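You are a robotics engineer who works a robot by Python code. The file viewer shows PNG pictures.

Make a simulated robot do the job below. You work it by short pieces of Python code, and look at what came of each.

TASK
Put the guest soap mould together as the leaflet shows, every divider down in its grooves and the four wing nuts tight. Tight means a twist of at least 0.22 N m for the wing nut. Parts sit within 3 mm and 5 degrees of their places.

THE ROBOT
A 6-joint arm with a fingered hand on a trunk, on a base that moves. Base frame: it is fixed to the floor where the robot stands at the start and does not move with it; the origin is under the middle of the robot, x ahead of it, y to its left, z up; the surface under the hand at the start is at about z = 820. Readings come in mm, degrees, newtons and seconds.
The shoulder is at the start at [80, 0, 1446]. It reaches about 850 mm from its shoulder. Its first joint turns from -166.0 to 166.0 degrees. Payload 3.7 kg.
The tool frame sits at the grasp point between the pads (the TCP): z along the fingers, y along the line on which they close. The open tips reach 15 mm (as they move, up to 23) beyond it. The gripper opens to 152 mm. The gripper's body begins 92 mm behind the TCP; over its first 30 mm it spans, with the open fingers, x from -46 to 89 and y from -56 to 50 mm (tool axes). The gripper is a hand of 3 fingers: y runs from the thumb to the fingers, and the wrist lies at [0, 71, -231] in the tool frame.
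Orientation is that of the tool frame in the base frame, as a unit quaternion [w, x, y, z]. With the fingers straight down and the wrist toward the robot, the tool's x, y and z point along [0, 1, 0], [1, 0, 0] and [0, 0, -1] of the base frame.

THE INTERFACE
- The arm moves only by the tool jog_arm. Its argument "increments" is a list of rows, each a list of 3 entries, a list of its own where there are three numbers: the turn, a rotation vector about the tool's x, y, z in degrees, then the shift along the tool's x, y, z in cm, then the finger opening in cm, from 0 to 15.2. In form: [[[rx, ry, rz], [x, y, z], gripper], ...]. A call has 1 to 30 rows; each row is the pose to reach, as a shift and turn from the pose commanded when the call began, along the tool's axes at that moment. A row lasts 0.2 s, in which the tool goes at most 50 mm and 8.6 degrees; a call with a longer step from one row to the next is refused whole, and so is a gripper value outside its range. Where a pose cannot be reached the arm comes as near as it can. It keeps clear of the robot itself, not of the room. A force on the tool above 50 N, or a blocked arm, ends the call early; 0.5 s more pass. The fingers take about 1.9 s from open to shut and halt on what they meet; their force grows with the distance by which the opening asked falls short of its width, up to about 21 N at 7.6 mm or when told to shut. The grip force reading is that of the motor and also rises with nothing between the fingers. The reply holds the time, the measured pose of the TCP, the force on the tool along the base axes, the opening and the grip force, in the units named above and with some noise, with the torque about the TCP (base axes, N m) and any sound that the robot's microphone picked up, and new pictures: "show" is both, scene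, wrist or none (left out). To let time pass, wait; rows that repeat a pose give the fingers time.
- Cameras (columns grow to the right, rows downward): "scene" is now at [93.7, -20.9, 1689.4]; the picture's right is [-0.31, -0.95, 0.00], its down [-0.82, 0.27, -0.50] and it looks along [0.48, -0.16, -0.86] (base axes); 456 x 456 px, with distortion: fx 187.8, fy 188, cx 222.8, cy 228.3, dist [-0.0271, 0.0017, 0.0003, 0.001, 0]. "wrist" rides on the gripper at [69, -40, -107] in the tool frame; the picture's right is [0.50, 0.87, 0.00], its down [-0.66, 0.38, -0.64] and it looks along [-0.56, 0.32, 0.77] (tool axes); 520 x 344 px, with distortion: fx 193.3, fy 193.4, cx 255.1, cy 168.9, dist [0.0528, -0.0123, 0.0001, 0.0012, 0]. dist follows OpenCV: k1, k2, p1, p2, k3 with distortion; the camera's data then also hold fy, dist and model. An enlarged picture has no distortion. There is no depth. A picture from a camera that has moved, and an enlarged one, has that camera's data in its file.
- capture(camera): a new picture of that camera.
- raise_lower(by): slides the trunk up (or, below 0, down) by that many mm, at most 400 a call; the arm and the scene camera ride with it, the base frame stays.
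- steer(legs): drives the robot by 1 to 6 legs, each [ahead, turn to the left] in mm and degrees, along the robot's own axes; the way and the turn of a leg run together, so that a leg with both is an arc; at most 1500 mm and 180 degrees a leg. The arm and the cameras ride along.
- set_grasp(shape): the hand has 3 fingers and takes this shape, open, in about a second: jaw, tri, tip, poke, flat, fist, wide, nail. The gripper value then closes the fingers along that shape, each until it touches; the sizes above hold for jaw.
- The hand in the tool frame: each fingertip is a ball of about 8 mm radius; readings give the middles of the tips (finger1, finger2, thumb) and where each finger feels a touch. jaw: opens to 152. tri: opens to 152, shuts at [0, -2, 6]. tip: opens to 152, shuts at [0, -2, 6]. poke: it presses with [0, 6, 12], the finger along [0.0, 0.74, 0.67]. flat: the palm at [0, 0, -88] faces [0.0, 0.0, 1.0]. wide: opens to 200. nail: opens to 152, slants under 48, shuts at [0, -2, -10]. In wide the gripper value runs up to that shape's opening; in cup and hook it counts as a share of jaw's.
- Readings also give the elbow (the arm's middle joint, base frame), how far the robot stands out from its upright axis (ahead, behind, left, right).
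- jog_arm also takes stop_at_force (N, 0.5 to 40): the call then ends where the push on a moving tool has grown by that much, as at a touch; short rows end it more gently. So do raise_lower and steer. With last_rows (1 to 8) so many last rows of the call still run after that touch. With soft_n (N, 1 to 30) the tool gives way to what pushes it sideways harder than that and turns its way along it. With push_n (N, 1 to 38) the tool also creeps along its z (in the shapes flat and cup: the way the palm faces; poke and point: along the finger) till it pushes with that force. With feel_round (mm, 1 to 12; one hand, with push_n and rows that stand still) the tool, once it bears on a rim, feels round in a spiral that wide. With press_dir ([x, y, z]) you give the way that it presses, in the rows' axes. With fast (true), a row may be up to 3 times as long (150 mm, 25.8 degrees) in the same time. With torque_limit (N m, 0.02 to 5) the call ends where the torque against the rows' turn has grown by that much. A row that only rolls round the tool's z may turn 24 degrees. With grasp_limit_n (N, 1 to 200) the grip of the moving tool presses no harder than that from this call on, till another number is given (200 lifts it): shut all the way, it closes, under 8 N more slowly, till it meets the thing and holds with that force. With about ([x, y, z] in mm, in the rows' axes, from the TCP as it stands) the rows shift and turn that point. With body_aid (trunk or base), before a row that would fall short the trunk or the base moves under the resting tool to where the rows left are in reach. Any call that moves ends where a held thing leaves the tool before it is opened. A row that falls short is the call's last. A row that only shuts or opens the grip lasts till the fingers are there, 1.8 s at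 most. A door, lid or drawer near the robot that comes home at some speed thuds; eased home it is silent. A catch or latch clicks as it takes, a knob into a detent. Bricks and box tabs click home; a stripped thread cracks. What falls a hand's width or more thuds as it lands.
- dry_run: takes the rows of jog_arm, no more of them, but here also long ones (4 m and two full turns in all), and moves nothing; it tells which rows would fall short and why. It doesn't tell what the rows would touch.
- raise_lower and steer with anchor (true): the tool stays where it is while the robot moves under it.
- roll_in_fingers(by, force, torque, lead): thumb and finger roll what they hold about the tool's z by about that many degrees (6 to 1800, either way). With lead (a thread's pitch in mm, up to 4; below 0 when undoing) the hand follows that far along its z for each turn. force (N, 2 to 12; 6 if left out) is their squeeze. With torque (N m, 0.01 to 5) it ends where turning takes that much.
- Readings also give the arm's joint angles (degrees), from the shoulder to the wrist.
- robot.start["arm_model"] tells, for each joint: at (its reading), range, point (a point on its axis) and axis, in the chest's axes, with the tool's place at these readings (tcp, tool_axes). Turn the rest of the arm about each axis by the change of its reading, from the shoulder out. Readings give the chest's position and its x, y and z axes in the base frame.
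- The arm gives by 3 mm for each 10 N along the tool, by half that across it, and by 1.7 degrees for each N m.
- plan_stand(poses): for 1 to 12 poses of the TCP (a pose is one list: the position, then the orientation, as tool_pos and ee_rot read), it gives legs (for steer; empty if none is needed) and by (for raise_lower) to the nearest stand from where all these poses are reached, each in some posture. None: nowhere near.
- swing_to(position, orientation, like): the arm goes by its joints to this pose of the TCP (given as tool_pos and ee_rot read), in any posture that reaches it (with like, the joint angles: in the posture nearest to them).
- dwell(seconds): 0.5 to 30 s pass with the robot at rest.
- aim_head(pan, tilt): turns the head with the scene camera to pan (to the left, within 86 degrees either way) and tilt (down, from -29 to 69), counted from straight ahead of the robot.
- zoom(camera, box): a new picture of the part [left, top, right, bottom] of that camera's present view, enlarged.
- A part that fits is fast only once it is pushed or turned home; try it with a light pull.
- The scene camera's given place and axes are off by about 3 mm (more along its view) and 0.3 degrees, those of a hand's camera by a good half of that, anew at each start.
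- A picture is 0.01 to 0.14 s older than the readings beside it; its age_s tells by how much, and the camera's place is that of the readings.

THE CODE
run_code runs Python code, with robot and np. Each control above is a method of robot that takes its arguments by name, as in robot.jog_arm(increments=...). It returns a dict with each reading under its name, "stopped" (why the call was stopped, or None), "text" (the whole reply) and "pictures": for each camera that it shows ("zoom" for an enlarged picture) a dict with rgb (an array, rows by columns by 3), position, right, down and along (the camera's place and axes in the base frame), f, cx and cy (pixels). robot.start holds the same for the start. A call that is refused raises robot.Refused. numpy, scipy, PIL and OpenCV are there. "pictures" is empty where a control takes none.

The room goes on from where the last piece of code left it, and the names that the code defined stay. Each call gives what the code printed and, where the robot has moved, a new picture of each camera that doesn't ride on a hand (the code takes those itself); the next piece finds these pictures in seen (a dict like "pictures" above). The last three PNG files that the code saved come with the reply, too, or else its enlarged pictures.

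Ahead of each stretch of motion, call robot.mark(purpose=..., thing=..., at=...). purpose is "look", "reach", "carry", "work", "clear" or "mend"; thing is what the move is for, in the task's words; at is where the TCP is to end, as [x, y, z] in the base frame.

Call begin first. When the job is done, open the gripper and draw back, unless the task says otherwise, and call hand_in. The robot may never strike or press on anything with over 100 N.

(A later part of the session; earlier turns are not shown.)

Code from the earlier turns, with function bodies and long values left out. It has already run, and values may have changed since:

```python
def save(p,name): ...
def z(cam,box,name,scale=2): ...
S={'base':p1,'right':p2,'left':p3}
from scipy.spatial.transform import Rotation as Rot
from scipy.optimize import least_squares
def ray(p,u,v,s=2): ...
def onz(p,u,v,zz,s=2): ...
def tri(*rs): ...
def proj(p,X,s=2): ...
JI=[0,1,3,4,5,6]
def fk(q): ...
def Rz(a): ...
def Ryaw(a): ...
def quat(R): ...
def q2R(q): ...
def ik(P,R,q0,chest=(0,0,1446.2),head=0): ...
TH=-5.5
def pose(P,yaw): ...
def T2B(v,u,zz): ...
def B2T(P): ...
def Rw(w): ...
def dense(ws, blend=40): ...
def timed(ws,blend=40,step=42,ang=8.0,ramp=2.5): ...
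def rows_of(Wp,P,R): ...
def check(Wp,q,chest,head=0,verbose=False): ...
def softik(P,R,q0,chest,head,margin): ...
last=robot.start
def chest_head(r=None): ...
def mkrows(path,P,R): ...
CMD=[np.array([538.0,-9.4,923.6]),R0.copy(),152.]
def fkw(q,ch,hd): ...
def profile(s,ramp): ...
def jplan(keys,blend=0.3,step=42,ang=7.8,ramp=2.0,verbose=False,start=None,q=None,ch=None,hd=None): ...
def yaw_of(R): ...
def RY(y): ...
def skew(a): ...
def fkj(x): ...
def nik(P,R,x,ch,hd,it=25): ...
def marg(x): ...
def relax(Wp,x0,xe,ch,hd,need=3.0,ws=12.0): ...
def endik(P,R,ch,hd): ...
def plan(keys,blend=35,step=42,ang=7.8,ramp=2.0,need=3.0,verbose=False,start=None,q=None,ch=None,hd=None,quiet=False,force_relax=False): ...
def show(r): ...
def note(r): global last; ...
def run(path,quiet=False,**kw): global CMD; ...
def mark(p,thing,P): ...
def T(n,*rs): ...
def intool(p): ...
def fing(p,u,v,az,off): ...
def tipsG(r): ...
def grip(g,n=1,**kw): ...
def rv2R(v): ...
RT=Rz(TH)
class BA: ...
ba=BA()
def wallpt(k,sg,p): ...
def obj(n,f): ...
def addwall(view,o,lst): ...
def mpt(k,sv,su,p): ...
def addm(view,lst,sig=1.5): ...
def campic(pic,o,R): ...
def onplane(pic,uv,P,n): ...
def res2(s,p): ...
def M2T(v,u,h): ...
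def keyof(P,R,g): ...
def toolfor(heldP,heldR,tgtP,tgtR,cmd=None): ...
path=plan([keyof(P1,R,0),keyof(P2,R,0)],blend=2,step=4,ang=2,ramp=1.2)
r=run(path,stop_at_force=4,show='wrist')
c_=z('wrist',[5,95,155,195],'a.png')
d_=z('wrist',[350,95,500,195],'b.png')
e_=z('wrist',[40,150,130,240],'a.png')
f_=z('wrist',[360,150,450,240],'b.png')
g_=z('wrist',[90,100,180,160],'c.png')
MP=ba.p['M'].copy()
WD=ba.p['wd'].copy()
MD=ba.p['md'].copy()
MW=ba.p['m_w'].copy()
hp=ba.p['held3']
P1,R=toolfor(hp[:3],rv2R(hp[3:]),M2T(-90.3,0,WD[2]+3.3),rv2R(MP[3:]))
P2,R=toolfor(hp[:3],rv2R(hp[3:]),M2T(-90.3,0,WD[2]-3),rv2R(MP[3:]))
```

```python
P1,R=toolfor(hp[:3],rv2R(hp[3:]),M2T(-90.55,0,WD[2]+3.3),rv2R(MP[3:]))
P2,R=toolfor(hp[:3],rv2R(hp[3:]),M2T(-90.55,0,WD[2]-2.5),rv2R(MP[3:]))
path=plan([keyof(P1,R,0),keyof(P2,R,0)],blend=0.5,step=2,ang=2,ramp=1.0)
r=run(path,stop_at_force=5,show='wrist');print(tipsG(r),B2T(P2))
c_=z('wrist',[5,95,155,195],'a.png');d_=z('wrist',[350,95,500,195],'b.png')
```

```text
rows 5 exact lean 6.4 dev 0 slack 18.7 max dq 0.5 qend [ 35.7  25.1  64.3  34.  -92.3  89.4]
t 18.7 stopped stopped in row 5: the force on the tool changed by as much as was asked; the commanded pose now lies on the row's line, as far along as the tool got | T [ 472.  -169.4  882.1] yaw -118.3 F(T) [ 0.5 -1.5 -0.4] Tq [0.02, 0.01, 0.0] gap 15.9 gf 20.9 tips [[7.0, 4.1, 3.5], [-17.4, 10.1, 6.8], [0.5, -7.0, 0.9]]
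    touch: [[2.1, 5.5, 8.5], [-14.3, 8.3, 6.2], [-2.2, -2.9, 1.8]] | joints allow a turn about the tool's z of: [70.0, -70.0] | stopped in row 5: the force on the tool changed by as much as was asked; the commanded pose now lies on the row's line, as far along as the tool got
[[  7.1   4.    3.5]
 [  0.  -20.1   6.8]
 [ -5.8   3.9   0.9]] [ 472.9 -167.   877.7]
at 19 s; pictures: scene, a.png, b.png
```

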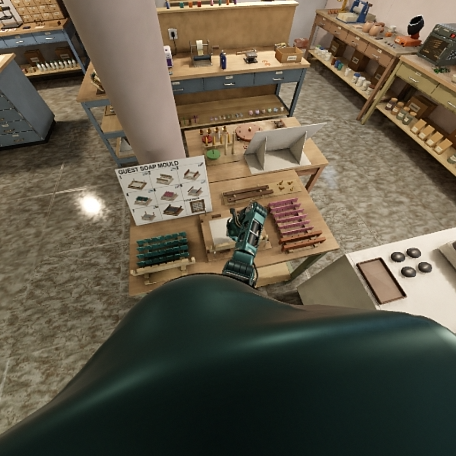

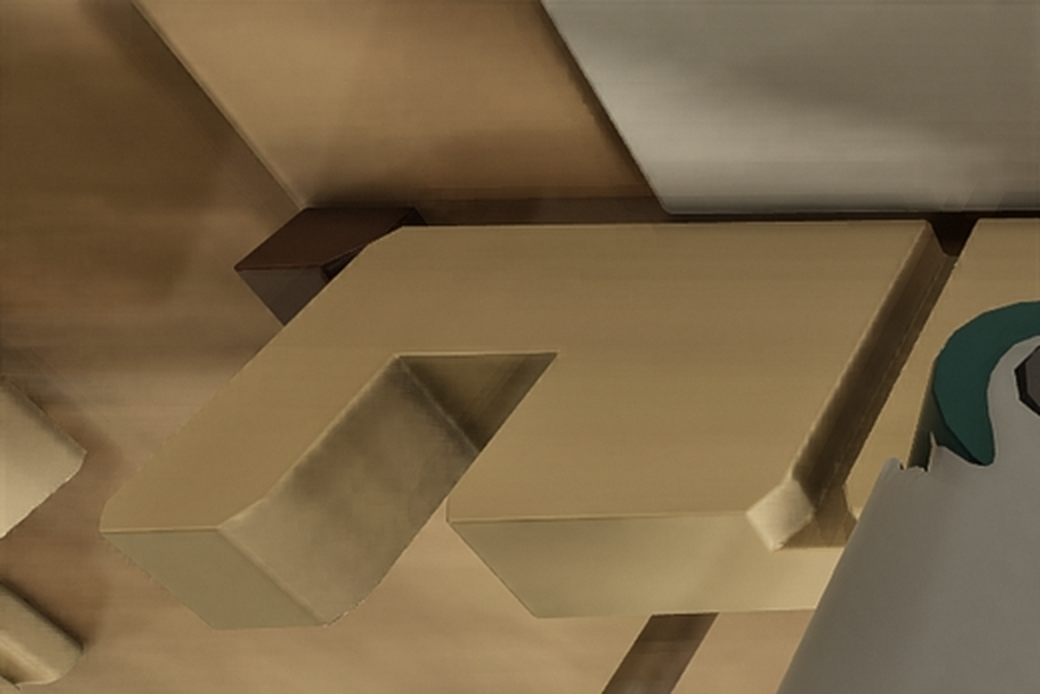

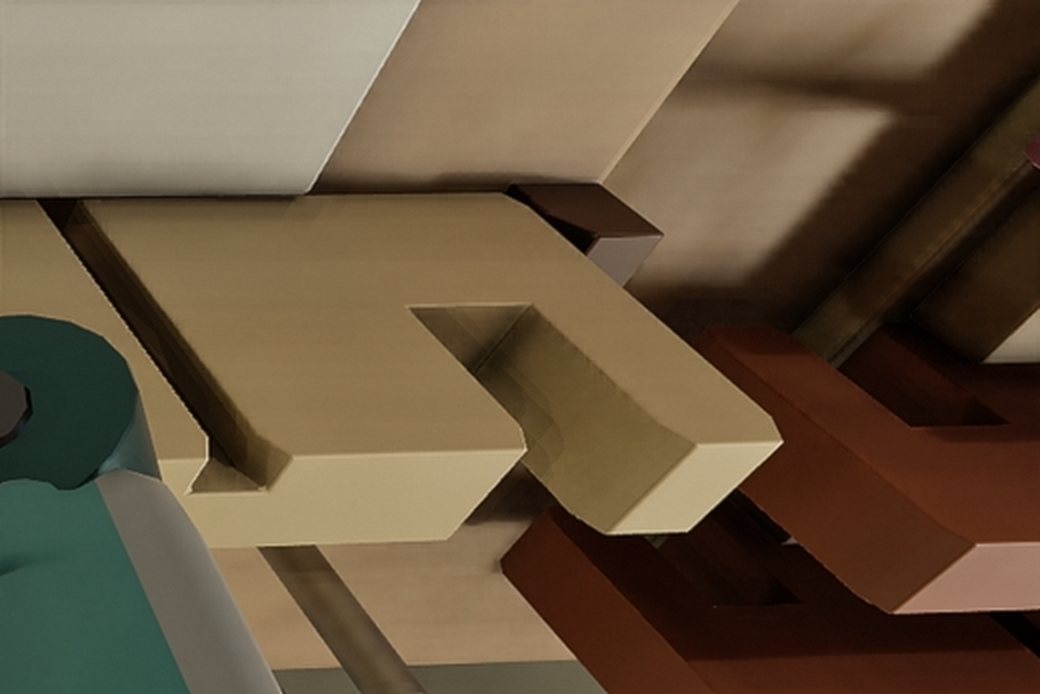

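```python
def solveview(tag,obs_m,obs_o,init,sigc=(0.9,0.1)):
    """camera pose against the known mould, and one object's pose, from one view. obs: (pic,point,uv)"""
    pic=(obs_m+obs_o)[0][0]
    o0=RT.T@np.array(pic['position']);R_=RT.T@np.c_[pic['right'],pic['down'],pic['along']];U,_,Vt=np.linalg.svd(R_);R_=U@Vt
    def nx(pic,uv): return np.array([((uv[0]+.5)/2-.5-pic['cx'])/pic['f'],((uv[1]+.5)/2-.5-pic['cy'])/pic['f']]),2*pic['f']/1.5
    def cam(x): d=MW+x[:6];return o0+R_@d[:3],R_@rv2R(d[3:])
    def f(x):
        o,R=cam(x);out=[x[:3]/sigc[0],x[3:6]/sigc[1],(x[6:]-init)/np.array([30,30,30,15,15,15])]
        for pic,X,uv in obs_m:
            xy,w=nx(pic,uv);Y=R.T@(M2T(*X)-o);out.append((Y[:2]/Y[2]-xy)*w)
        for pic,X,uv in obs_o:
            xy,w=nx(pic,uv);Y=R.T@(x[6:9]+rv2R(x[9:])@X-o);out.append((Y[:2]/Y[2]-xy)*w)
        return np.concatenate(out)
    s=least_squares(f,np.r_[np.zeros(6),init],loss='soft_l1',f_scale=2)
    e=s.fun[12:].reshape(-1,2);x=s.x
    rel=rv2R(MP[3:]).T@(x[6:9]-MP[:3]);rr=np.degrees(Rot.from_matrix(rv2R(MP[3:]).T@rv2R(x[9:])).as_rotvec())
    print(tag,'cam',np.round(x[:6],2).tolist(),'obj in mould',np.round(rel,2).tolist(),np.round(rr,2).tolist(),'rms %.2f'%np.sqrt((e**2).mean()),'worst',np.abs(e).max(1).argmax(),np.abs(e).max().round(1))
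    return x[6:],cam(x)
def mp(k,sv,su): return mpt(k,sv,su,{'md':MD})
def wp(k,sg): return wallpt(k,sg,{'wd':WD})
hp,_=solveview('p4',[(c_,mp('lin',-1,1),(666,211)),(d_,mp('lin',-1,-1),(308,193)),(c_,mp('e0',-1,1),(414,208)),(d_,mp('e0',-1,-1),(512,185))],
 [(c_,wp('tf',1),(100,532)),(c_,wp('tn',1),(214,628)),(c_,wp('cof',1),(219,529)),(c_,wp('cif',1),(447,521)),(c_,wp('cin',1),(536,617)),(c_,wp('no',1),(398,356)),(c_,wp('ni',1),(558,353)),(c_,wp('b',1),(404,227)),
 (d_,wp('tf',-1),(783,442)),(d_,wp('tn',-1),(687,531)),(d_,wp('cof',-1),(697,444)),(d_,wp('cif',-1),(526,449)),(d_,wp('cin',-1),(447,539)),(d_,wp('no',-1),(534,303)),(d_,wp('ni',-1),(407,306)),(d_,wp('b',-1),(503,193))],hp)
```

```text
p4 cam [0.2, -0.02, 0.89, -0.01, -0.03, 0.11] obj in mould [-90.82, -0.81, 49.16] [0.84, -0.72, -0.21] rms 0.82 worst 11 2.8
at 19 s; pictures: none, as the robot has not moved
```

```python
P1,R=toolfor(hp[:3],rv2R(hp[3:]),M2T(-90.3,-0.8,WD[2]+2.2),rv2R(MP[3:]))
P2,R=toolfor(hp[:3],rv2R(hp[3:]),M2T(-90.3,-0.8,WD[2]-3),rv2R(MP[3:]))
path=plan([keyof(P1,R,0),keyof(P2,R,0)],blend=0.5,step=2,ang=1,ramp=1.0)
r=run(path,stop_at_force=9,show='wrist');print(tipsG(r),B2T(P2))
c_=z('wrist',[5,95,155,195],'a.png');d_=z('wrist',[350,95,500,195],'b.png')
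```

```text
rows 5 exact lean 7.0 dev 0 slack 18.7 max dq 0.7 qend [ 35.7  25.5  63.4  33.4 -92.1  89.3]
t 19.9 stopped None | T [ 472.4 -168.5  879.9] yaw -117.8 F(T) [0.8 0.5 4.2] Tq [-0.01, 0.07, -0.02] gap 15.9 gf 21.3 tips [[6.5, 4.8, 2.0], [-17.4, 10.1, 6.8], [0.5, -7.0, 0.9]]
    touch: [[2.4, 3.5, 6.7], [-13.6, 8.6, 5.6], [-2.2, -3.5, 2.0]] | joints allow a turn about the tool's z of: [70.0, -60.0]
[[  7.4   3.2   2. ]
 [  0.  -20.1   6.8]
 [ -5.8   3.9   0.9]] [ 472.5 -169.5  876.3]
at 20 s; pictures: scene, a.png, b.png
```

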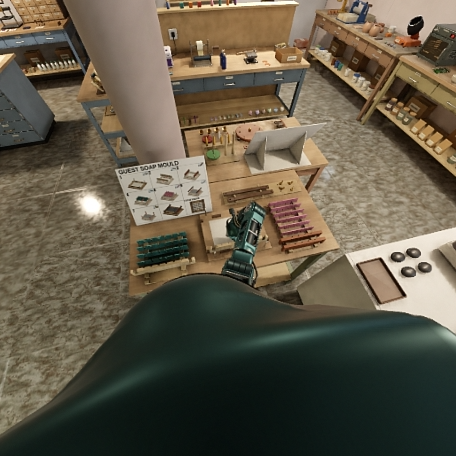

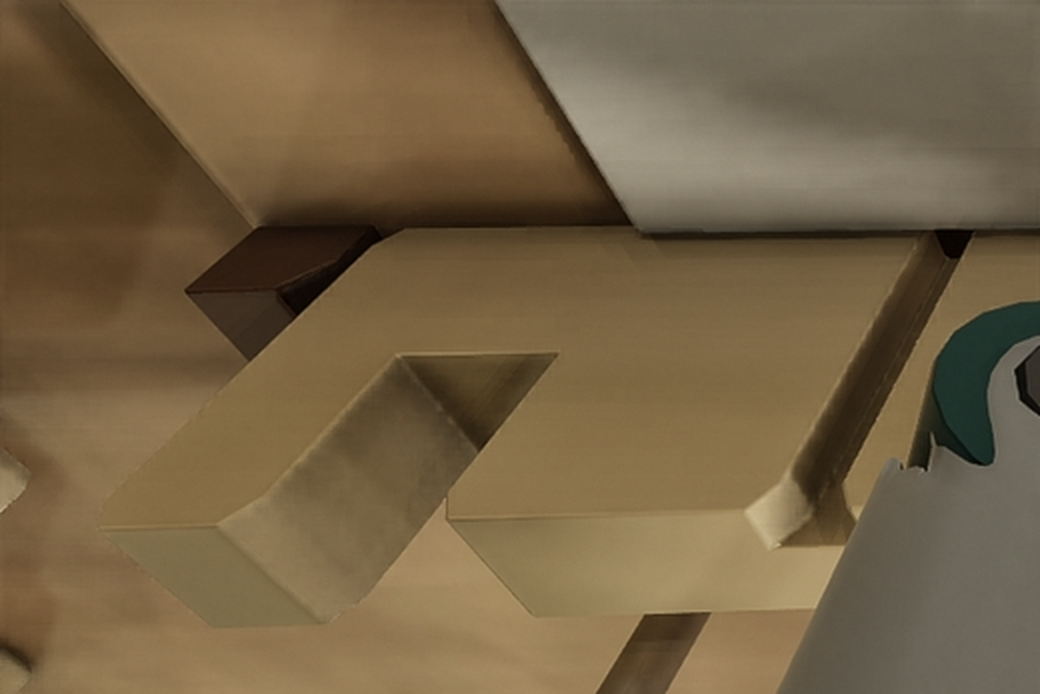

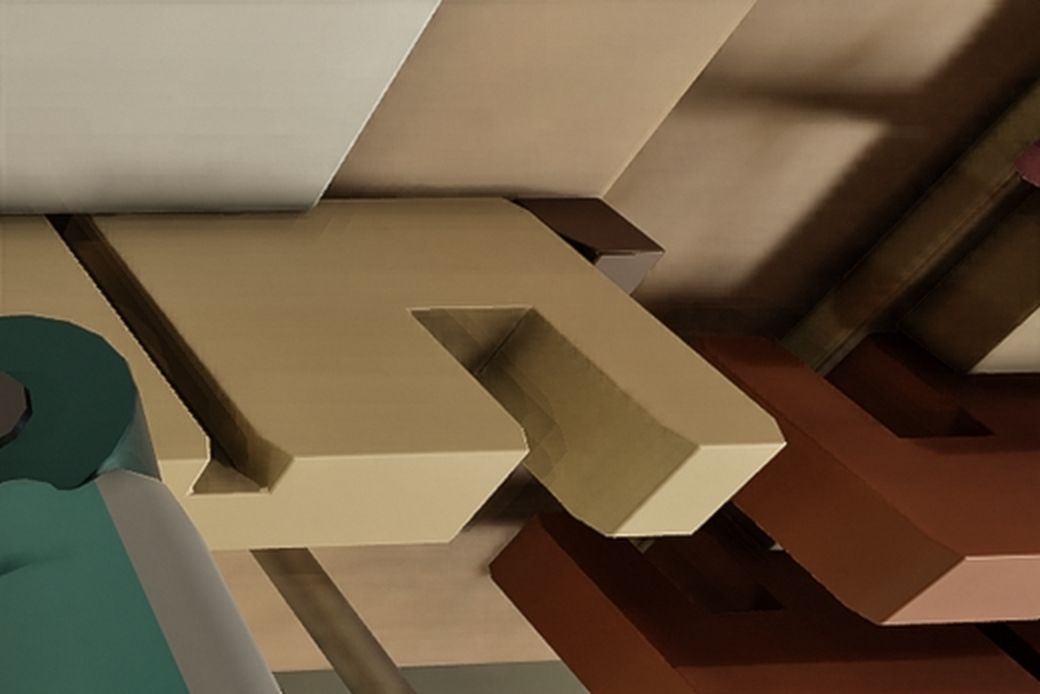

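```python
S['p5c'],S['p5d']=c_,d_
hp,_=solveview('p5',[(c_,mp('lin',-1,1),(640,232)),(d_,mp('lin',-1,-1),(317,208)),(c_,mp('e0',-1,1),(372,227)),(d_,mp('e0',-1,-1),(512,199))],
 [(c_,wp('tf',1),(100,529)),(c_,wp('tn',1),(213,626)),(c_,wp('cof',1),(218,526)),(c_,wp('cif',1),(446,519)),(c_,wp('cin',1),(535,616)),(c_,wp('no',1),(398,356)),(c_,wp('ni',1),(558,353)),(c_,wp('b',1),(405,229)),
 (d_,wp('tf',-1),(787,444)),(d_,wp('tn',-1),(692,535)),(d_,wp('cof',-1),(701,446)),(d_,wp('cif',-1),(528,451)),(d_,wp('cin',-1),(450,542)),(d_,wp('no',-1),(535,307)),(d_,wp('ni',-1),(409,310)),(d_,wp('b',-1),(503,198))],hp)
S['leg']=z('scene',[240,245,330,335],'a.png')
```

```text
p5 cam [0.84, -0.4, 0.28, 0.0, 0.11, 0.15] obj in mould [-90.27, 0.26, 45.66] [-0.26, 0.57, 0.31] rms 0.69 worst 3 2.0
at 20 s; pictures: a.png
```

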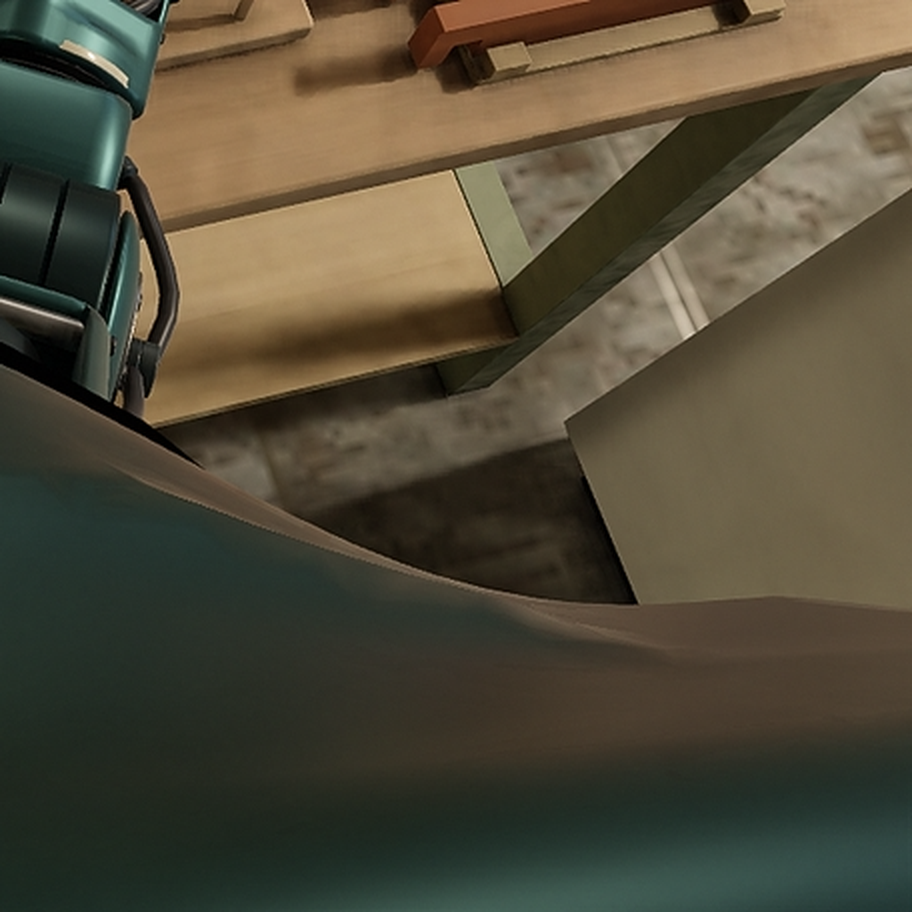

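```python
G=S['leg']
print('foot',B2T(onz(G,448,394,0)),B2T(onz(G,487,386,0)))
for zz in (0,100): print('counter',zz,B2T(onz(G,567,423,zz)),B2T(onz(G,635,603,zz)))
for zz in (150,200,250): print('shelf',zz,B2T(onz(G,517,338,zz)),B2T(onz(G,160,424,zz)))
print('table edge',B2T(onz(G,170,222,820)),B2T(onz(G,880,55,820)))
def standch(v,u,hT,zc): return T2B(v,u,zc),hT+TH
def reach(P,yaw,st):
    ch,hd=standch(*st);x,e=endik(T2B(*P),RY(yaw),ch,hd)
    return (x,min(marg(x),x[2]-10)) if e<0.5 else (x,-99)
def tab(st,items):
    for n,P,ys in items:
        print('  ',n,[(y,int(min(reach((P[0],P[1],zz),y,st)[1] for zz in P[2]))) for y in ys])
YL=[-120,-60,0,60,120,180];YC=[-150,-90,-30,30,90,150]
items=[('wall2',(438,197,(872,950)),YL),('far',(652,-170,(882,950)),YL),('end1',(400,-488,(872,950)),YL),('end2',(440,-488,(872,950)),YL),('endL',(555,-45,(882,940)),YC),('endR',(555,-294,(882,940)),YC),('teal1',(478,197,(866,950)),YL),('teal4',(595,197,(866,950)),YL),('tm1',(510,-170,(880,950)),YL),('tm4',(613,-170,(880,950)),YL)]
for st in [(0,0,5.5,1446),(70,0,0,1446),(70,0,0,1380),(70,-40,-20,1380),(70,-40,-20,1320)]:
    print(st);tab(st,items)
```

```text
foot [ 372.3 -639.3    0. ] [ 371.3 -676.     0. ]
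counter 0 [ 325.5 -732.2    0. ] [ 174.6 -726.8    0. ]
counter 100 [ 311.9 -689.6  100. ] [ 169.8 -684.5  100. ]
shelf 150 [ 377.9 -656.4  150. ] [ 376.2 -348.4  150. ]
shelf 200 [ 368.7 -635.5  200. ] [ 367.1 -337.4  200. ]
shelf 250 [ 359.5 -614.5  250. ] [ 357.9 -326.5  250. ]
table edge [ 343.3 -235.6  820. ] [ 347.8 -611.2  820. ]
(0, 0, 5.5, 1446)
   wall2 [(-120, 27), (-60, 4), (0, -20), (60, -19), (120, 6), (180, 23)]
   far [(-120, -99), (-60, -99), (0, -99), (60, -99), (120, -99), (180, -99)]
   end1 [(-120, -99), (-60, -99), (0, -99), (60, -99), (120, -99), (180, -99)]
   end2 [(-120, -99), (-60, -99), (0, -99), (60, -99), (120, -99), (180, -99)]
   endL [(-150, 34), (-90, 12), (-30, -99), (30, -99), (90, 18), (150, 20)]
   endR [(-150, -99), (-90, -99), (-30, -99), (30, -99), (90, -99), (150, -4)]
   teal1 [(-120, 30), (-60, 7), (0, -99), (60, -99), (120, 11), (180, 21)]
   teal4 [(-120, 3), (-60, -99), (0, -99), (60, -99), (120, -99), (180, 18)]
   tm1 [(-120, 15), (-60, -99), (0, -99), (60, 8), (120, 34), (180, 18)]
   tm4 [(-120, -99), (-60, -99), (0, -99), (60, -99), (120, -99), (180, 16)]
(70, 0, 0, 1446)
   wall2 [(-120, 21), (-60, 3), (0, -24), (60, -27), (120, 0), (180, 30)]
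   far [(-120, -99), (-60, -99), (0, -99), (60, -99), (120, 35), (180, 15)]
   end1 [(-120, -99), (-60, -99), (0, -99), (60, -99), (120, -4), (180, -99)]
   end2 [(-120, -99), (-60, -99), (0, -99), (60, -99), (120, -6), (180, -99)]
   endL [(-150, 33), (-90, 4), (-30, -18), (30, -15), (90, 10), (150, 19)]
   endR [(-150, 30), (-90, -99), (-30, -99), (30, -99), (90, 36), (150, 0)]
   teal1 [(-120, 24), (-60, 4), (0, -22), (60, -22), (120, 3), (180, 26)]
   teal4 [(-120, 33), (-60, -99), (0, -99), (60, -99), (120, 18), (180, 20)]
   tm1 [(-120, 7), (-60, -19), (0, -21), (60, 2), (120, 30), (180, 20)]
   tm4 [(-120, 20), (-60, -99), (0, -99), (60, -99), (120, 38), (180, 16)]
(70, 0, 0, 1380)
   wall2 [(-120, 16), (-60, -5), (0, -35), (60, -39), (120, -10), (180, 18)]
   far [(-120, 17), (-60, -99), (0, -99), (60, -99), (120, 32), (180, 12)]
   end1 [(-120, -99), (-60, -99), (0, -99), (60, 29), (120, -4), (180, 27)]
   end2 [(-120, -99), (-60, -99), (0, -99), (60, 14), (120, -7), (180, 17)]
   endL [(-150, 23), (-90, -5), (-30, -31), (30, -27), (90, 1), (150, 15)]
   endR [(-150, 19), (-90, -4), (-30, -99), (30, 0), (90, 25), (150, -1)]
   teal1 [(-120, 19), (-60, -4), (0, -33), (60, -34), (120, -5), (180, 21)]
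   teal4 [(-120, 28), (-60, 2), (0, -99), (60, -99), (120, 8), (180, 16)]
   tm1 [(-120, -1), (-60, -30), (0, -33), (60, -6), (120, 21), (180, 16)]
   tm4 [(-120, 10), (-60, -99), (0, -99), (60, 1), (120, 28), (180, 12)]
(70, -40, -20, 1380)
   wall2 [(-120, 9), (-60, 1), (0, -27), (60, -36), (120, -10), (180, 18)]
   far [(-120, 18), (-60, -99), (0, -99), (60, 2), (120, 28), (180, 4)]
   end1 [(-120, -6), (-60, -99), (0, -6), (60, 19), (120, -6), (180, 20)]
   end2 [(-120, -99), (-60, -99), (0, -99), (60, 20), (120, -2), (180, 24)]
   endL [(-150, 18), (-90, 0), (-30, -27), (30, -29), (90, -3), (150, 24)]
   endR [(-150, 19), (-90, -8), (-30, -21), (30, -9), (90, 18), (150, -6)]
   teal1 [(-120, 12), (-60, 2), (0, -25), (60, -30), (120, -6), (180, 22)]
   teal4 [(-120, 23), (-60, 11), (0, -99), (60, -99), (120, 10), (180, 24)]
   tm1 [(-120, 1), (-60, -28), (0, -38), (60, -13), (120, 16), (180, 7)]
   tm4 [(-120, 12), (-60, -13), (0, -99), (60, -3), (120, 23), (180, 4)]
(70, -40, -20, 1320)
   wall2 [(-120, 6), (-60, -6), (0, -35), (60, -45), (120, -17), (180, 7)]
   far [(-120, 10), (-60, -13), (0, -99), (60, -5), (120, 19), (180, 2)]
   end1 [(-120, -14), (-60, -28), (0, -15), (60, 11), (120, -6), (180, 12)]
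   end2 [(-120, -8), (-60, -99), (0, -12), (60, 12), (120, -3), (180, 16)]
   endL [(-150, 14), (-90, -7), (-30, -36), (30, -39), (90, -10), (150, 13)]
   endR [(-150, 10), (-90, -16), (-30, -33), (30, -17), (90, 9), (150, -7)]
   teal1 [(-120, 9), (-60, -5), (0, -33), (60, -40), (120, -13), (180, 11)]
   teal4 [(-120, 19), (-60, 2), (0, -99), (60, -99), (120, 2), (180, 20)]
   tm1 [(-120, -6), (-60, -35), (0, -48), (60, -20), (120, 5), (180, 4)]
   tm4 [(-120, 4), (-60, -22), (0, -31), (60, -11), (120, 14), (180, 2)]
at 20 s; pictures: none, as the robot has not moved
```

```python
def mg(P,yaw,sv,su,zc):
    return min(reach((P[0],P[1],zz),yaw,(sv-80,su,0,zc))[1] for zz in P[2])
I={'wall2':(438,197,(872,935)),'far':(652,-170,(882,925)),'end1':(400,-488,(872,930)),'end2':(440,-488,(872,930)),'endL':(555,-45,(882,930)),'endR':(555,-294,(882,930)),'teal1':(478,197,(866,940)),'teal4':(595,197,(866,940)),'tm1':(510,-170,(885,940)),'tm4':(613,-170,(885,940))}
TR={'T2':[('wall2',-120),('far',60)],'T3':[('end1',60),('endR',150)],'T4':[('end2',-120),('endL',150)],'T5':[('teal1',-120),('teal4',-120),('tm1',-120),('tm4',-120)]}
ZC=(1300,1340,1380,1420,1450,1478)
for sv in (80,120,160):
    for su in (0,-50,-100,-150,-200):
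        o=[]
        for t,l in TR.items():
            sc=[min(mg(I[n],y,sv,su,zc) for n,y in l) for zc in ZC];o.append((t,int(max(sc)),ZC[int(np.argmax(sc))]))
        print(sv,su,o)
```

```text
80 0 [('T2', -99, 1300), ('T3', -6, 1340), ('T4', -99, 1300), ('T5', 2, 1340)]
80 -50 [('T2', -99, 1300), ('T3', -4, 1420), ('T4', -99, 1300), ('T5', 9, 1380)]
80 -100 [('T2', -99, 1300), ('T3', 2, 1450), ('T4', 3, 1340), ('T5', 11, 1380)]
80 -150 [('T2', -99, 1300), ('T3', 10, 1478), ('T4', 10, 1420), ('T5', 2, 1300)]
80 -200 [('T2', -99, 1300), ('T3', 17, 1478), ('T4', 11, 1450), ('T5', -99, 1300)]
120 0 [('T2', 3, 1300), ('T3', -3, 1380), ('T4', -99, 1300), ('T5', 8, 1420)]
120 -50 [('T2', 2, 1300), ('T3', -7, 1450), ('T4', -1, 1300), ('T5', 15, 1450)]
120 -100 [('T2', -1, 1300), ('T3', 0, 1478), ('T4', 2, 1380), ('T5', 13, 1420)]
120 -150 [('T2', -4, 1300), ('T3', 7, 1478), ('T4', 9, 1450), ('T5', 8, 1380)]
120 -200 [('T2', -5, 1300), ('T3', 15, 1478), ('T4', 11, 1478), ('T5', 4, 1340)]
160 0 [('T2', 10, 1380), ('T3', 0, 1420), ('T4', -99, 1300), ('T5', 13, 1478)]
160 -50 [('T2', 5, 1380), ('T3', -5, 1478), ('T4', -2, 1340), ('T5', 15, 1478)]
160 -100 [('T2', 1, 1380), ('T3', -2, 1478), ('T4', 3, 1420), ('T5', 14, 1478)]
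160 -150 [('T2', -1, 1380), ('T3', 5, 1478), ('T4', 8, 1478), ('T5', 7, 1450)]
160 -200 [('T2', -2, 1380), ('T3', 13, 1478), ('T4', 5, 1478), ('T5', 1, 1380)]
at 20 s; pictures: none, as the robot has not moved
```

```python
for sv,su in [(130,-150),(145,-150),(160,-150),(145,-130),(145,-170)]:
    print(sv,su)
    for zc in (1380,1420,1446,1478):
        print('   ',zc,[(n,y,int(mg(I[n],y,sv,su,zc))) for n,y in [('wall2',-120),('far',60),('wall2',-60),('far',120),('end1',60),('endR',150),('end2',-120),('end1',-120),('endL',150),('teal1',-120),('teal4',-120),('tm1',-120),('tm4',-120)]])
I.update(pk1=(480,-490,(866,935)),pk6=(668,-490,(866,935)),pmL=(555,-84,(890,935)),pmR=(555,-256,(890,935)),bar1=(755,-327,(842,900)),bar2=(797,-313,(842,900)),barL=(555,-45,(885,925)),barR=(555,-294,(885,925)))
for sv,su in [(160,-200),(160,-250),(160,-300),(170,-380)]:
    print(sv,su)
    for zc in (1250,1320,1380,1446):
        print('   ',zc,[(n,y,int(mg(I[n],y,sv,su,zc))) for n,y in [('pk1',60),('pk6',60),('pmL',150),('pmR',150),('bar1',120),('bar2',120),('bar2',180),('bar2',-120),('barL',150),('barR',150),('barL',-90),('barR',-90)]])
```

```text
120, 35)]
145 -150
    1380 [('wall2', -120, 2), ('far', 60, 2), ('wall2', -60, 13), ('far', 120, 26), ('end1', 60, 12), ('endR', 150, 3), ('end2', -120, -5), ('end1', -120, -10), ('endL', 150, 23), ('teal1', -120, 6), ('teal4', -120, 18), ('tm1', -120, 8), ('tm4', -120, 17)]
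    1420 [('wall2', -120, 3), ('far', 60, -99), ('wall2', -60, 19), ('far', 120, 33), ('end1', 60, 18), ('endR', 150, 4), ('end2', -120, 0), ('end1', -120, -4), ('endL', 150, 30), ('teal1', -120, 8), ('teal4', -120, 21), ('tm1', -120, 15), ('tm4', -120, 23)]
    1446 [('wall2', -120, 4), ('far', 60, -99), ('wall2', -60, 23), ('far', 120, 38), ('end1', 60, 22), ('endR', 150, 5), ('end2', -120, 4), ('end1', -120, 0), ('endL', 150, 34), ('teal1', -120, 9), ('teal4', -120, -99), ('tm1', -120, 19), ('tm4', -120, 28)]
    1478 [('wall2', -120, 5), ('far', 60, -99), ('wall2', -60, 28), ('far', 120, 23), ('end1', 60, 28), ('endR', 150, 6), ('end2', -120, 8), ('end1', -120, 5), ('endL', 150, 40), ('teal1', -120, 10), ('teal4', -120, -99), ('tm1', -120, 24), ('tm4', -120, 33)]
160 -150
    1380 [('wall2', -120, 1), ('far', 60, -1), ('wall2', -60, 12), ('far', 120, 24), ('end1', 60, 12), ('endR', 150, 2), ('end2', -120, -7), ('end1', -120, -12), ('endL', 150, 21), ('teal1', -120, 5), ('teal4', -120, 16), ('tm1', -120, 7), ('tm4', -120, 16)]
    1420 [('wall2', -120, 2), ('far', 60, -99), ('wall2', -60, 19), ('far', 120, 31), ('end1', 60, 18), ('endR', 150, 3), ('end2', -120, -1), ('end1', -120, -6), ('endL', 150, 29), ('teal1', -120, 6), ('teal4', -120, 19), ('tm1', -120, 14), ('tm4', -120, 22)]
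    1446 [('wall2', -120, 2), ('far', 60, -99), ('wall2', -60, 23), ('far', 120, 35), ('end1', 60, 23), ('endR', 150, 4), ('end2', -120, 2), ('end1', -120, -2), ('endL', 150, 33), ('teal1', -120, 7), ('teal4', -120, 17), ('tm1', -120, 18), ('tm4', -120, 26)]
    1478 [('wall2', -120, 3), ('far', 60, -99), ('wall2', -60, 28), ('far', 120, 33), ('end1', 60, 28), ('endR', 150, 5), ('end2', -120, 8), ('end1', -120, 3), ('endL', 150, 39), ('teal1', -120, 8), ('teal4', -120, -99), ('tm1', -120, 23), ('tm4', -120, 31)]
145 -130
    1380 [('wall2', -120, 4), ('far', 60, 3), ('wall2', -60, 10), ('far', 120, 27), ('end1', 60, 14), ('endR', 150, 0), ('end2', -120, -4), ('end1', -120, -9), ('endL', 150, 24), ('teal1', -120, 8), ('teal4', -120, 19), ('tm1', -120, 7), ('tm4', -120, 16)]
    1420 [('wall2', -120, 5), ('far', 60, -99), ('wall2', -60, 16), ('far', 120, 34), ('end1', 60, 21), ('endR', 150, 1), ('end2', -120, 1), ('end1', -120, -3), ('endL', 150, 31), ('teal1', -120, 9), ('teal4', -120, 22), ('tm1', -120, 13), ('tm4', -120, 22)]
    1446 [('wall2', -120, 6), ('far', 60, -99), ('wall2', -60, 20), ('far', 120, 39), ('end1', 60, 25), ('endR', 150, 2), ('end2', -120, 6), ('end1', -120, 1), ('endL', 150, 35), ('teal1', -120, 10), ('teal4', -120, 15), ('tm1', -120, 17), ('tm4', -120, 26)]
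    1478 [('wall2', -120, 7), ('far', 60, -99), ('wall2', -60, 26), ('far', 120, 24), ('end1', 60, 30), ('endR', 150, 3), ('end2', -120, -99), ('end1', -120, 7), ('endL', 150, 41), ('teal1', -120, 12), ('teal4', -120, -99), ('tm1', -120, 22), ('tm4', -120, 32)]
145 -170
    1380 [('wall2', -120, 1), ('far', 60, -99), ('wall2', -60, 15), ('far', 120, 25), ('end1', 60, 10), ('endR', 150, 5), ('end2', -120, -6), ('end1', -120, -11), ('endL', 150, 22), ('teal1', -120, 5), ('teal4', -120, 17), ('tm1', -120, 10), ('tm4', -120, 18)]
    1420 [('wall2', -120, 2), ('far', 60, -99), ('wall2', -60, 21), ('far', 120, 32), ('end1', 60, 16), ('endR', 150, 7), ('end2', -120, 0), ('end1', -120, -5), ('endL', 150, 29), ('teal1', -120, 6), ('teal4', -120, -99), ('tm1', -120, 16), ('tm4', -120, 25)]
    1446 [('wall2', -120, 2), ('far', 60, -99), ('wall2', -60, 25), ('far', 120, 36), ('end1', 60, 20), ('endR', 150, 8), ('end2', -120, 3), ('end1', -120, -1), ('endL', 150, 34), ('teal1', -120, 7), ('teal4', -120, -99), ('tm1', -120, 21), ('tm4', -120, 29)]
    1478 [('wall2', -120, 3), ('far', 60, -99), ('wall2', -60, 31), ('far', 120, 21), ('end1', 60, 26), ('endR', 150, 9), ('end2', -120, 9), ('end1', -120, 4), ('endL', 150, 39), ('teal1', -120, 8), ('teal4', -120, -99), ('tm1', -120, 26), ('tm4', -120, 34)]
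160 -200
    1250 [('pk1', 60, -8), ('pk6', 60, -99), ('pmL', 150, 0), ('pmR', 150, 2), ('bar1', 120, 30), ('bar2', 120, -99), ('bar2', 180, 4), ('bar2', -120, -99), ('barL', 150, 0), ('barR', 150, 3), ('barL', -90, -5), ('barR', -90, -21)]
    1320 [('pk1', 60, 0), ('pk6', 60, -99), ('pmL', 150, 10), ('pmR', 150, 10), ('bar1', 120, -99), ('bar2', 120, -99), ('bar2', 180, -99), ('bar2', -120, -99), ('barL', 150, 11), ('barR', 150, 6), ('barL', -90, 4), ('barR', -90, -14)]
    1380 [('pk1', 60, 7), ('pk6', 60, -99), ('pmL', 150, 20), ('pmR', 150, 13), ('bar1', 120, -99), ('bar2', 120, -99), ('bar2', 180, -99), ('bar2', -120, -99), ('barL', 150, 21), ('barR', 150, 9), ('barL', -90, 12), ('barR', -90, -7)]
    1446 [('pk1', 60, 17), ('pk6', 60, -99), ('pmL', 150, 32), ('pmR', 150, 18), ('bar1', 120, -99), ('bar2', 120, -99), ('bar2', 180, -99), ('bar2', -120, -99), ('barL', 150, 32), ('barR', 150, 12), ('barL', -90, 23), ('barR', -90, 2)]
160 -250
    1250 [('pk1', 60, -14), ('pk6', 60, 2), ('pmL', 150, 0), ('pmR', 150, 1), ('bar1', 120, 29), ('bar2', 120, -99), ('bar2', 180, -1), ('bar2', -120, -99), ('barL', 150, 1), ('barR', 150, 3), ('barL', -90, 0), ('barR', -90, -19)]
    1320 [('pk1', 60, -6), ('pk6', 60, -99), ('pmL', 150, 9), ('pmR', 150, 14), ('bar1', 120, -99), ('bar2', 120, -99), ('bar2', 180, -99), ('bar2', -120, -99), ('barL', 150, 10), ('barR', 150, 12), ('barL', -90, 8), ('barR', -90, -11)]
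    1380 [('pk1', 60, 1), ('pk6', 60, -99), ('pmL', 150, 19), ('pmR', 150, 20), ('bar1', 120, -99), ('bar2', 120, -99), ('bar2', 180, -99), ('bar2', -120, -99), ('barL', 150, 20), ('barR', 150, 16), ('barL', -90, 17), ('barR', -90, -4)]
    1446 [('pk1', 60, 11), ('pk6', 60, -99), ('pmL', 150, 30), ('pmR', 150, 25), ('bar1', 120, -99), ('bar2', 120, -99), ('bar2', 180, -99), ('bar2', -120, -99), ('barL', 150, 30), ('barR', 150, 20), ('barL', -90, 28), ('barR', -90, 5)]
160 -300
    1250 [('pk1', 60, -18), ('pk6', 60, -3), ('pmL', 150, 0), ('pmR', 150, 0), ('bar1', 120, 27), ('bar2', 120, -99), ('bar2', 180, -6), ('bar2', -120, -99), ('barL', 150, 2), ('barR', 150, 2), ('barL', -90, 4), ('barR', -90, -16)]
    1320 [('pk1', 60, -11), ('pk6', 60, 5), ('pmL', 150, 9), ('pmR', 150, 12), ('bar1', 120, -99), ('bar2', 120, -99), ('bar2', 180, -99), ('bar2', -120, -99), ('barL', 150, 11), ('barR', 150, 15), ('barL', -90, 13), ('barR', -90, -8)]
    1380 [('pk1', 60, -3), ('pk6', 60, -99), ('pmL', 150, 18), ('pmR', 150, 23), ('bar1', 120, -99), ('bar2', 120, -99), ('bar2', 180, -99), ('bar2', -120, -99), ('barL', 150, 19), ('barR', 150, 23), ('barL', -90, 22), ('barR', -90, 0)]
    1446 [('pk1', 60, 5), ('pk6', 60, -99), ('pmL', 150, 29), ('pmR', 150, 33), ('bar1', 120, -99), ('bar2', 120, -99), ('bar2', 180, -99), ('bar2', -120, -99), ('barL', 150, 30), ('barR', 150, 28), ('barL', -90, 33), ('barR', -90, 9)]
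170 -380
    1250 [('pk1', 60, -26), ('pk6', 60, -12), ('pmL', 150, 1), ('pmR', 150, -1), ('bar1', 120, 22), ('bar2', 120, -99), ('bar2', 180, 0), ('bar2', -120, -99), ('barL', 150, 4), ('barR', 150, 0), ('barL', -90, 11), ('barR', -90, -11)]
    1320 [('pk1', 60, -20), ('pk6', 60, -4), ('pmL', 150, 9), ('pmR', 150, 9), ('bar1', 120, -99), ('bar2', 120, -99), ('bar2', 180, -99), ('bar2', -120, -99), ('barL', 150, 12), ('barR', 150, 12), ('barL', -90, 21), ('barR', -90, -2)]
    1380 [('pk1', 60, -12), ('pk6', 60, 4), ('pmL', 150, 17), ('pmR', 150, 19), ('bar1', 120, -99), ('bar2', 120, -99), ('bar2', 180, -99), ('bar2', -120, -99), ('barL', 150, 21), ('barR', 150, 22), ('barL', -90, 31), ('barR', -90, 5)]
    1446 [('pk1', 60, -3), ('pk6', 60, -99), ('pmL', 150, 28), ('pmR', 150, 30), ('bar1', 120, -99), ('bar2', 120, -99), ('bar2', 180, -99), ('bar2', -120, -99), ('barL', 150, 28), ('barR', 150, 34), ('barL', -90, 42), ('barR', -90, 15)]
at 20 s; pictures: none, as the robot has not moved
```

```python
Pn=np.array(last['tool_pos'],float);Tn=B2T(CMD[0])
mark('clear','long wall',T2B(475,-165,960))
r=grip(36,1);print(tipsG(r))
k0=keyof(CMD[0]+[0,0,18],CMD[1],36)
path=plan([k0,(T2B(475,-165,965),-120,36)],blend=10,step=25)
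r=run(path,show='wrist');save(r['pictures']['wrist'],'a.png')
S['q1c']=z('wrist',[60,50,260,183],'b.png');S['q1d']=z('wrist',[250,50,450,183],'c.png')
```

```text
t 21.9 stopped None | T [ 472.4 -168.5  879.9] yaw -117.8 F(T) [-0.2 -0.2  0. ] Tq [-0.02, -0.01, 0.02] gap 37.3 gf 0.1 tips [[22.8, 13.2, 6.2], [-22.8, 13.3, 5.4], [0.1, -26.4, 6.2]]
    mean force: [0.04, 0.19, 0.16] | joints allow a turn about the tool's z of: [70.0, -60.0]
[[ 22.8  13.1   6.2]
 [  0.1 -26.4   5.4]
 [-22.8  13.3   6.2]]
rows 6 exact lean 7.0 dev 0 slack 6.3 max dq 5.7 qend [  38.6   23.8   84.3   41.8 -105.7   99.6]
t 23.4 stopped None | T [ 474.8 -163.   965.8] yaw -120.0 F(T) [-0.5 -0.6  0.4] Tq [-0.02, -0.01, 0.02] gap 36.9 gf 0.0 tips [[22.8, 13.2, 6.2], [-22.8, 13.3, 5.4], [0.1, -26.4, 6.2]]
    joints allow a turn about the tool's z of: [70.0, -10.0]
at 23 s; pictures: scene, a.png, b.png, c.png
```

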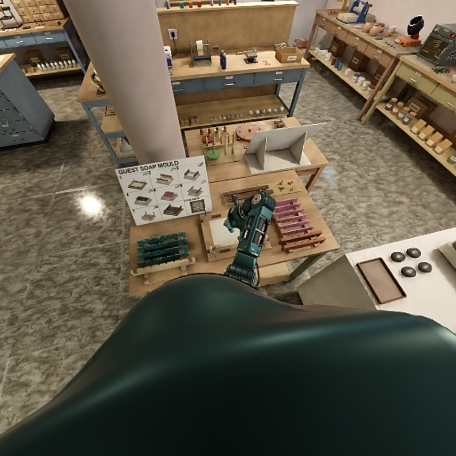

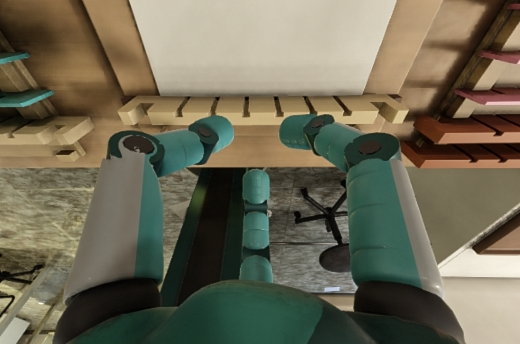

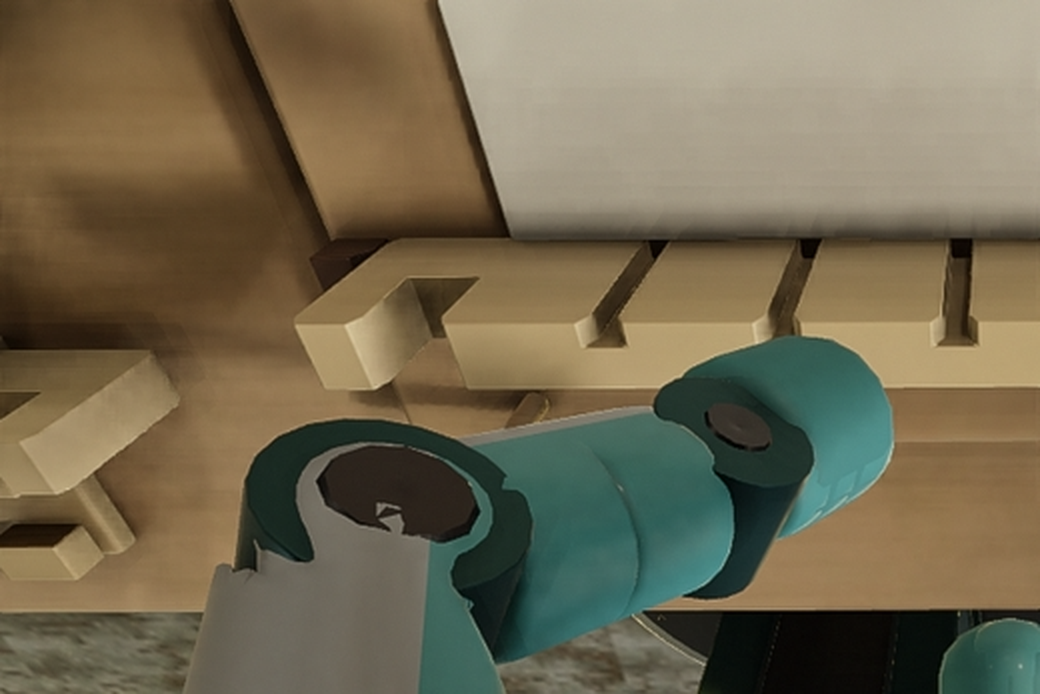

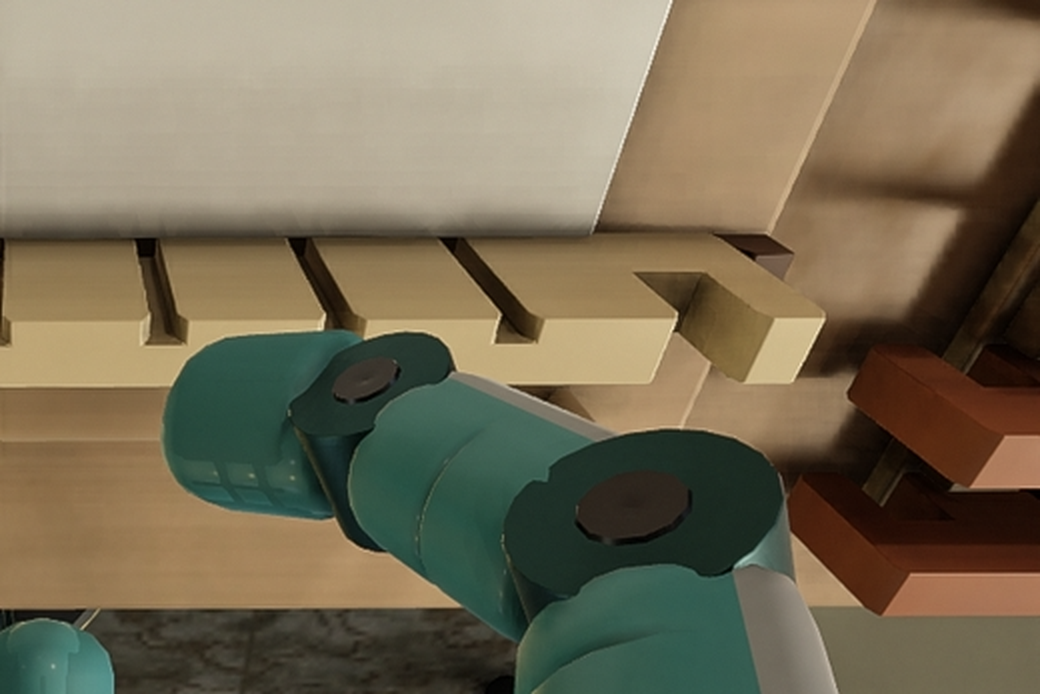

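```python
c_,d_=S['q1c'],S['q1d']
ba.view('q1',c_,'w');ba.par('wA',np.r_[M2T(-90.3,0,46.4),0,0,0],[3,3,5,0.03,0.03,1])
addwall('q1','wA',[(c_,'tf',1,(295,324)),(c_,'tn',1,(325,389)),(c_,'cof',1,(347,324)),(c_,'cif',1,(442,323)),(c_,'cin',1,(468,388)),(c_,'no',1,(411,278)),(c_,'ni',1,(480,277)),(c_,'b',1,(394,239)),
 (d_,'tf',-1,(825,318)),(d_,'tn',-1,(793,381)),(d_,'cof',-1,(774,318)),(d_,'cif',-1,(677,318)),(d_,'cin',-1,(652,383)),(d_,'no',-1,(709,272)),(d_,'ni',-1,(634,272)),(d_,'b',-1,(711,233))])
addm('q1',[(c_,'lin',-1,1,(511,238)),(d_,'lin',-1,-1,(592,234))])
ba.con.append(lambda p:(p['wA'][2]-p['wd'][2]-p['M'][2])/0.1)
ba.solve(pr=False)
MP=ba.p['M'].copy();WD=ba.p['wd'].copy();MD=ba.p['md'].copy();MW=ba.p['m_w'].copy()
print(np.round(ba.p['wA'],2).tolist(),np.round(MP,2).tolist(),np.round(MD,2).tolist(),np.round(WD,2).tolist(),np.round(MW,2).tolist())
x,y,h=last['robot x, y, heading'];tg=T2B(72,-150,0)
d=tg[:2]-[x,y];a1=np.degrees(np.arctan2(d[1],d[0]));legs=[[0,a1-h],[float(np.linalg.norm(d)),0],[0,TH-a1]];print(legs)
mark('reach','long wall',T2B(432,197,872))
r=note(robot.steer(legs=[[float(a),float(b)] for a,b in legs],anchor=True));show(r);print(r['text'])
```

```text
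rms 0.87 [('h2', 'ni-1', [-4.5, -0.4]), ('s', 'tf-1', [-6.3, -0.7]), ('h2', 'b-1', [-3.6, 0.1]), ('q1', 'no1', [-2.6, -0.8])]
[464.87, -170.56, 884.35, 0.0, 0.0, 0.32] [554.77, -169.63, 837.99, -0.0, -0.0, 0.22] [82.36, 116.66, 3.06, 124.62, 124.52, 67.55, 146.17, 83.48, 97.02, 98.09, 45.53, 95.21] [143.03, 13.34, 46.37, 144.48, 117.06, 132.15, 23.54, 114.62, 133.48] [-0.09, 0.1, 1.94, -0.05, -0.05, -0.15]
[[0, np.float64(-69.80506149528617)], [164.31080804811324, 0], [0, np.float64(64.20506149528617)]]
t 46.4 stopped None | T [ 475.2 -169.4  964.8] yaw -120.6 F(T) [ 0.9  0.4 -0.1] Tq [-0.01, -0.0, 0.02] gap 36.9 gf 0.2 tips [[22.8, 13.2, 6.2], [-22.8, 13.3, 5.4], [0.1, -26.4, 6.2]]
time_s: 46.4
tool_pos: [456.8, -214.2, 964.8]
ee_rot: [0.0, 0.951, -0.31, 0.001]
wrist_force: [0.9, 0.3, -0.1]
ft_torque: [-0.01, 0.0, 0.02]
finger_gap: 36.9
grip_force: 0.2
shape: tri
fingertips: [[22.8, 13.2, 6.2], [-22.8, 13.3, 5.4], [0.1, -26.4, 6.2]]
joint angles: [13.7, 2.8, 0.0, 114.5, 39.2, -101.6, 118.9]
elbow: [182.0, -183.2, 1106.8]
trunk travel left (down, up): [-806.0, 34.0]
robot x, y, heading: [55.9, -152.9, -7.6]
stands out: [516.0, 268.0, 304.0, 304.0]
chest position: [53.8, -153.9, 1444.8]
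chest axes: [[0.992, -0.1265, 0.0], [0.1265, 0.992, 0.0001], [0.0, -0.0001, 1.0]]
head pan, tilt: [-18.2, 59.8]
at 46 s; pictures: scene
```

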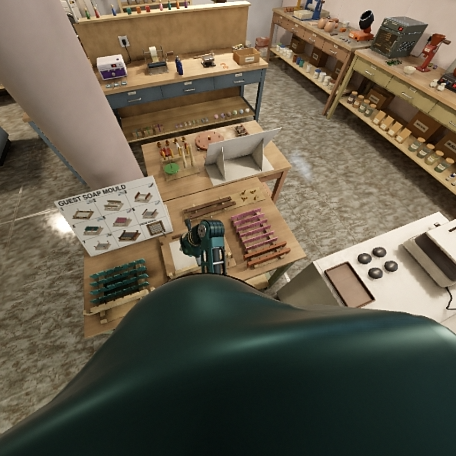

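```python
def chest_head(r=None):
    r=r or last
    ax=np.array(r['chest axes']);return np.array(r['chest position'],float),float(np.degrees(np.arctan2(ax[0][1],ax[0][0])))
CMD[:]=[np.array(last['tool_pos'],float),q2R(last['ee_rot']),36.]
c_=z('wrist',[60,50,260,183],'b.png');d_=z('wrist',[250,50,450,183],'c.png');S['q2c'],S['q2d']=c_,d_
ch,hd=chest_head();p,rr,_=fkj(np.array(last['joint angles'])[JI]);print(Rz(hd)@p+ch,last['tool_pos'])
```

```text
[ 455.3 -214.7  963.9] [456.8, -214.2, 964.8]
at 46 s; pictures: b.png, c.png
```

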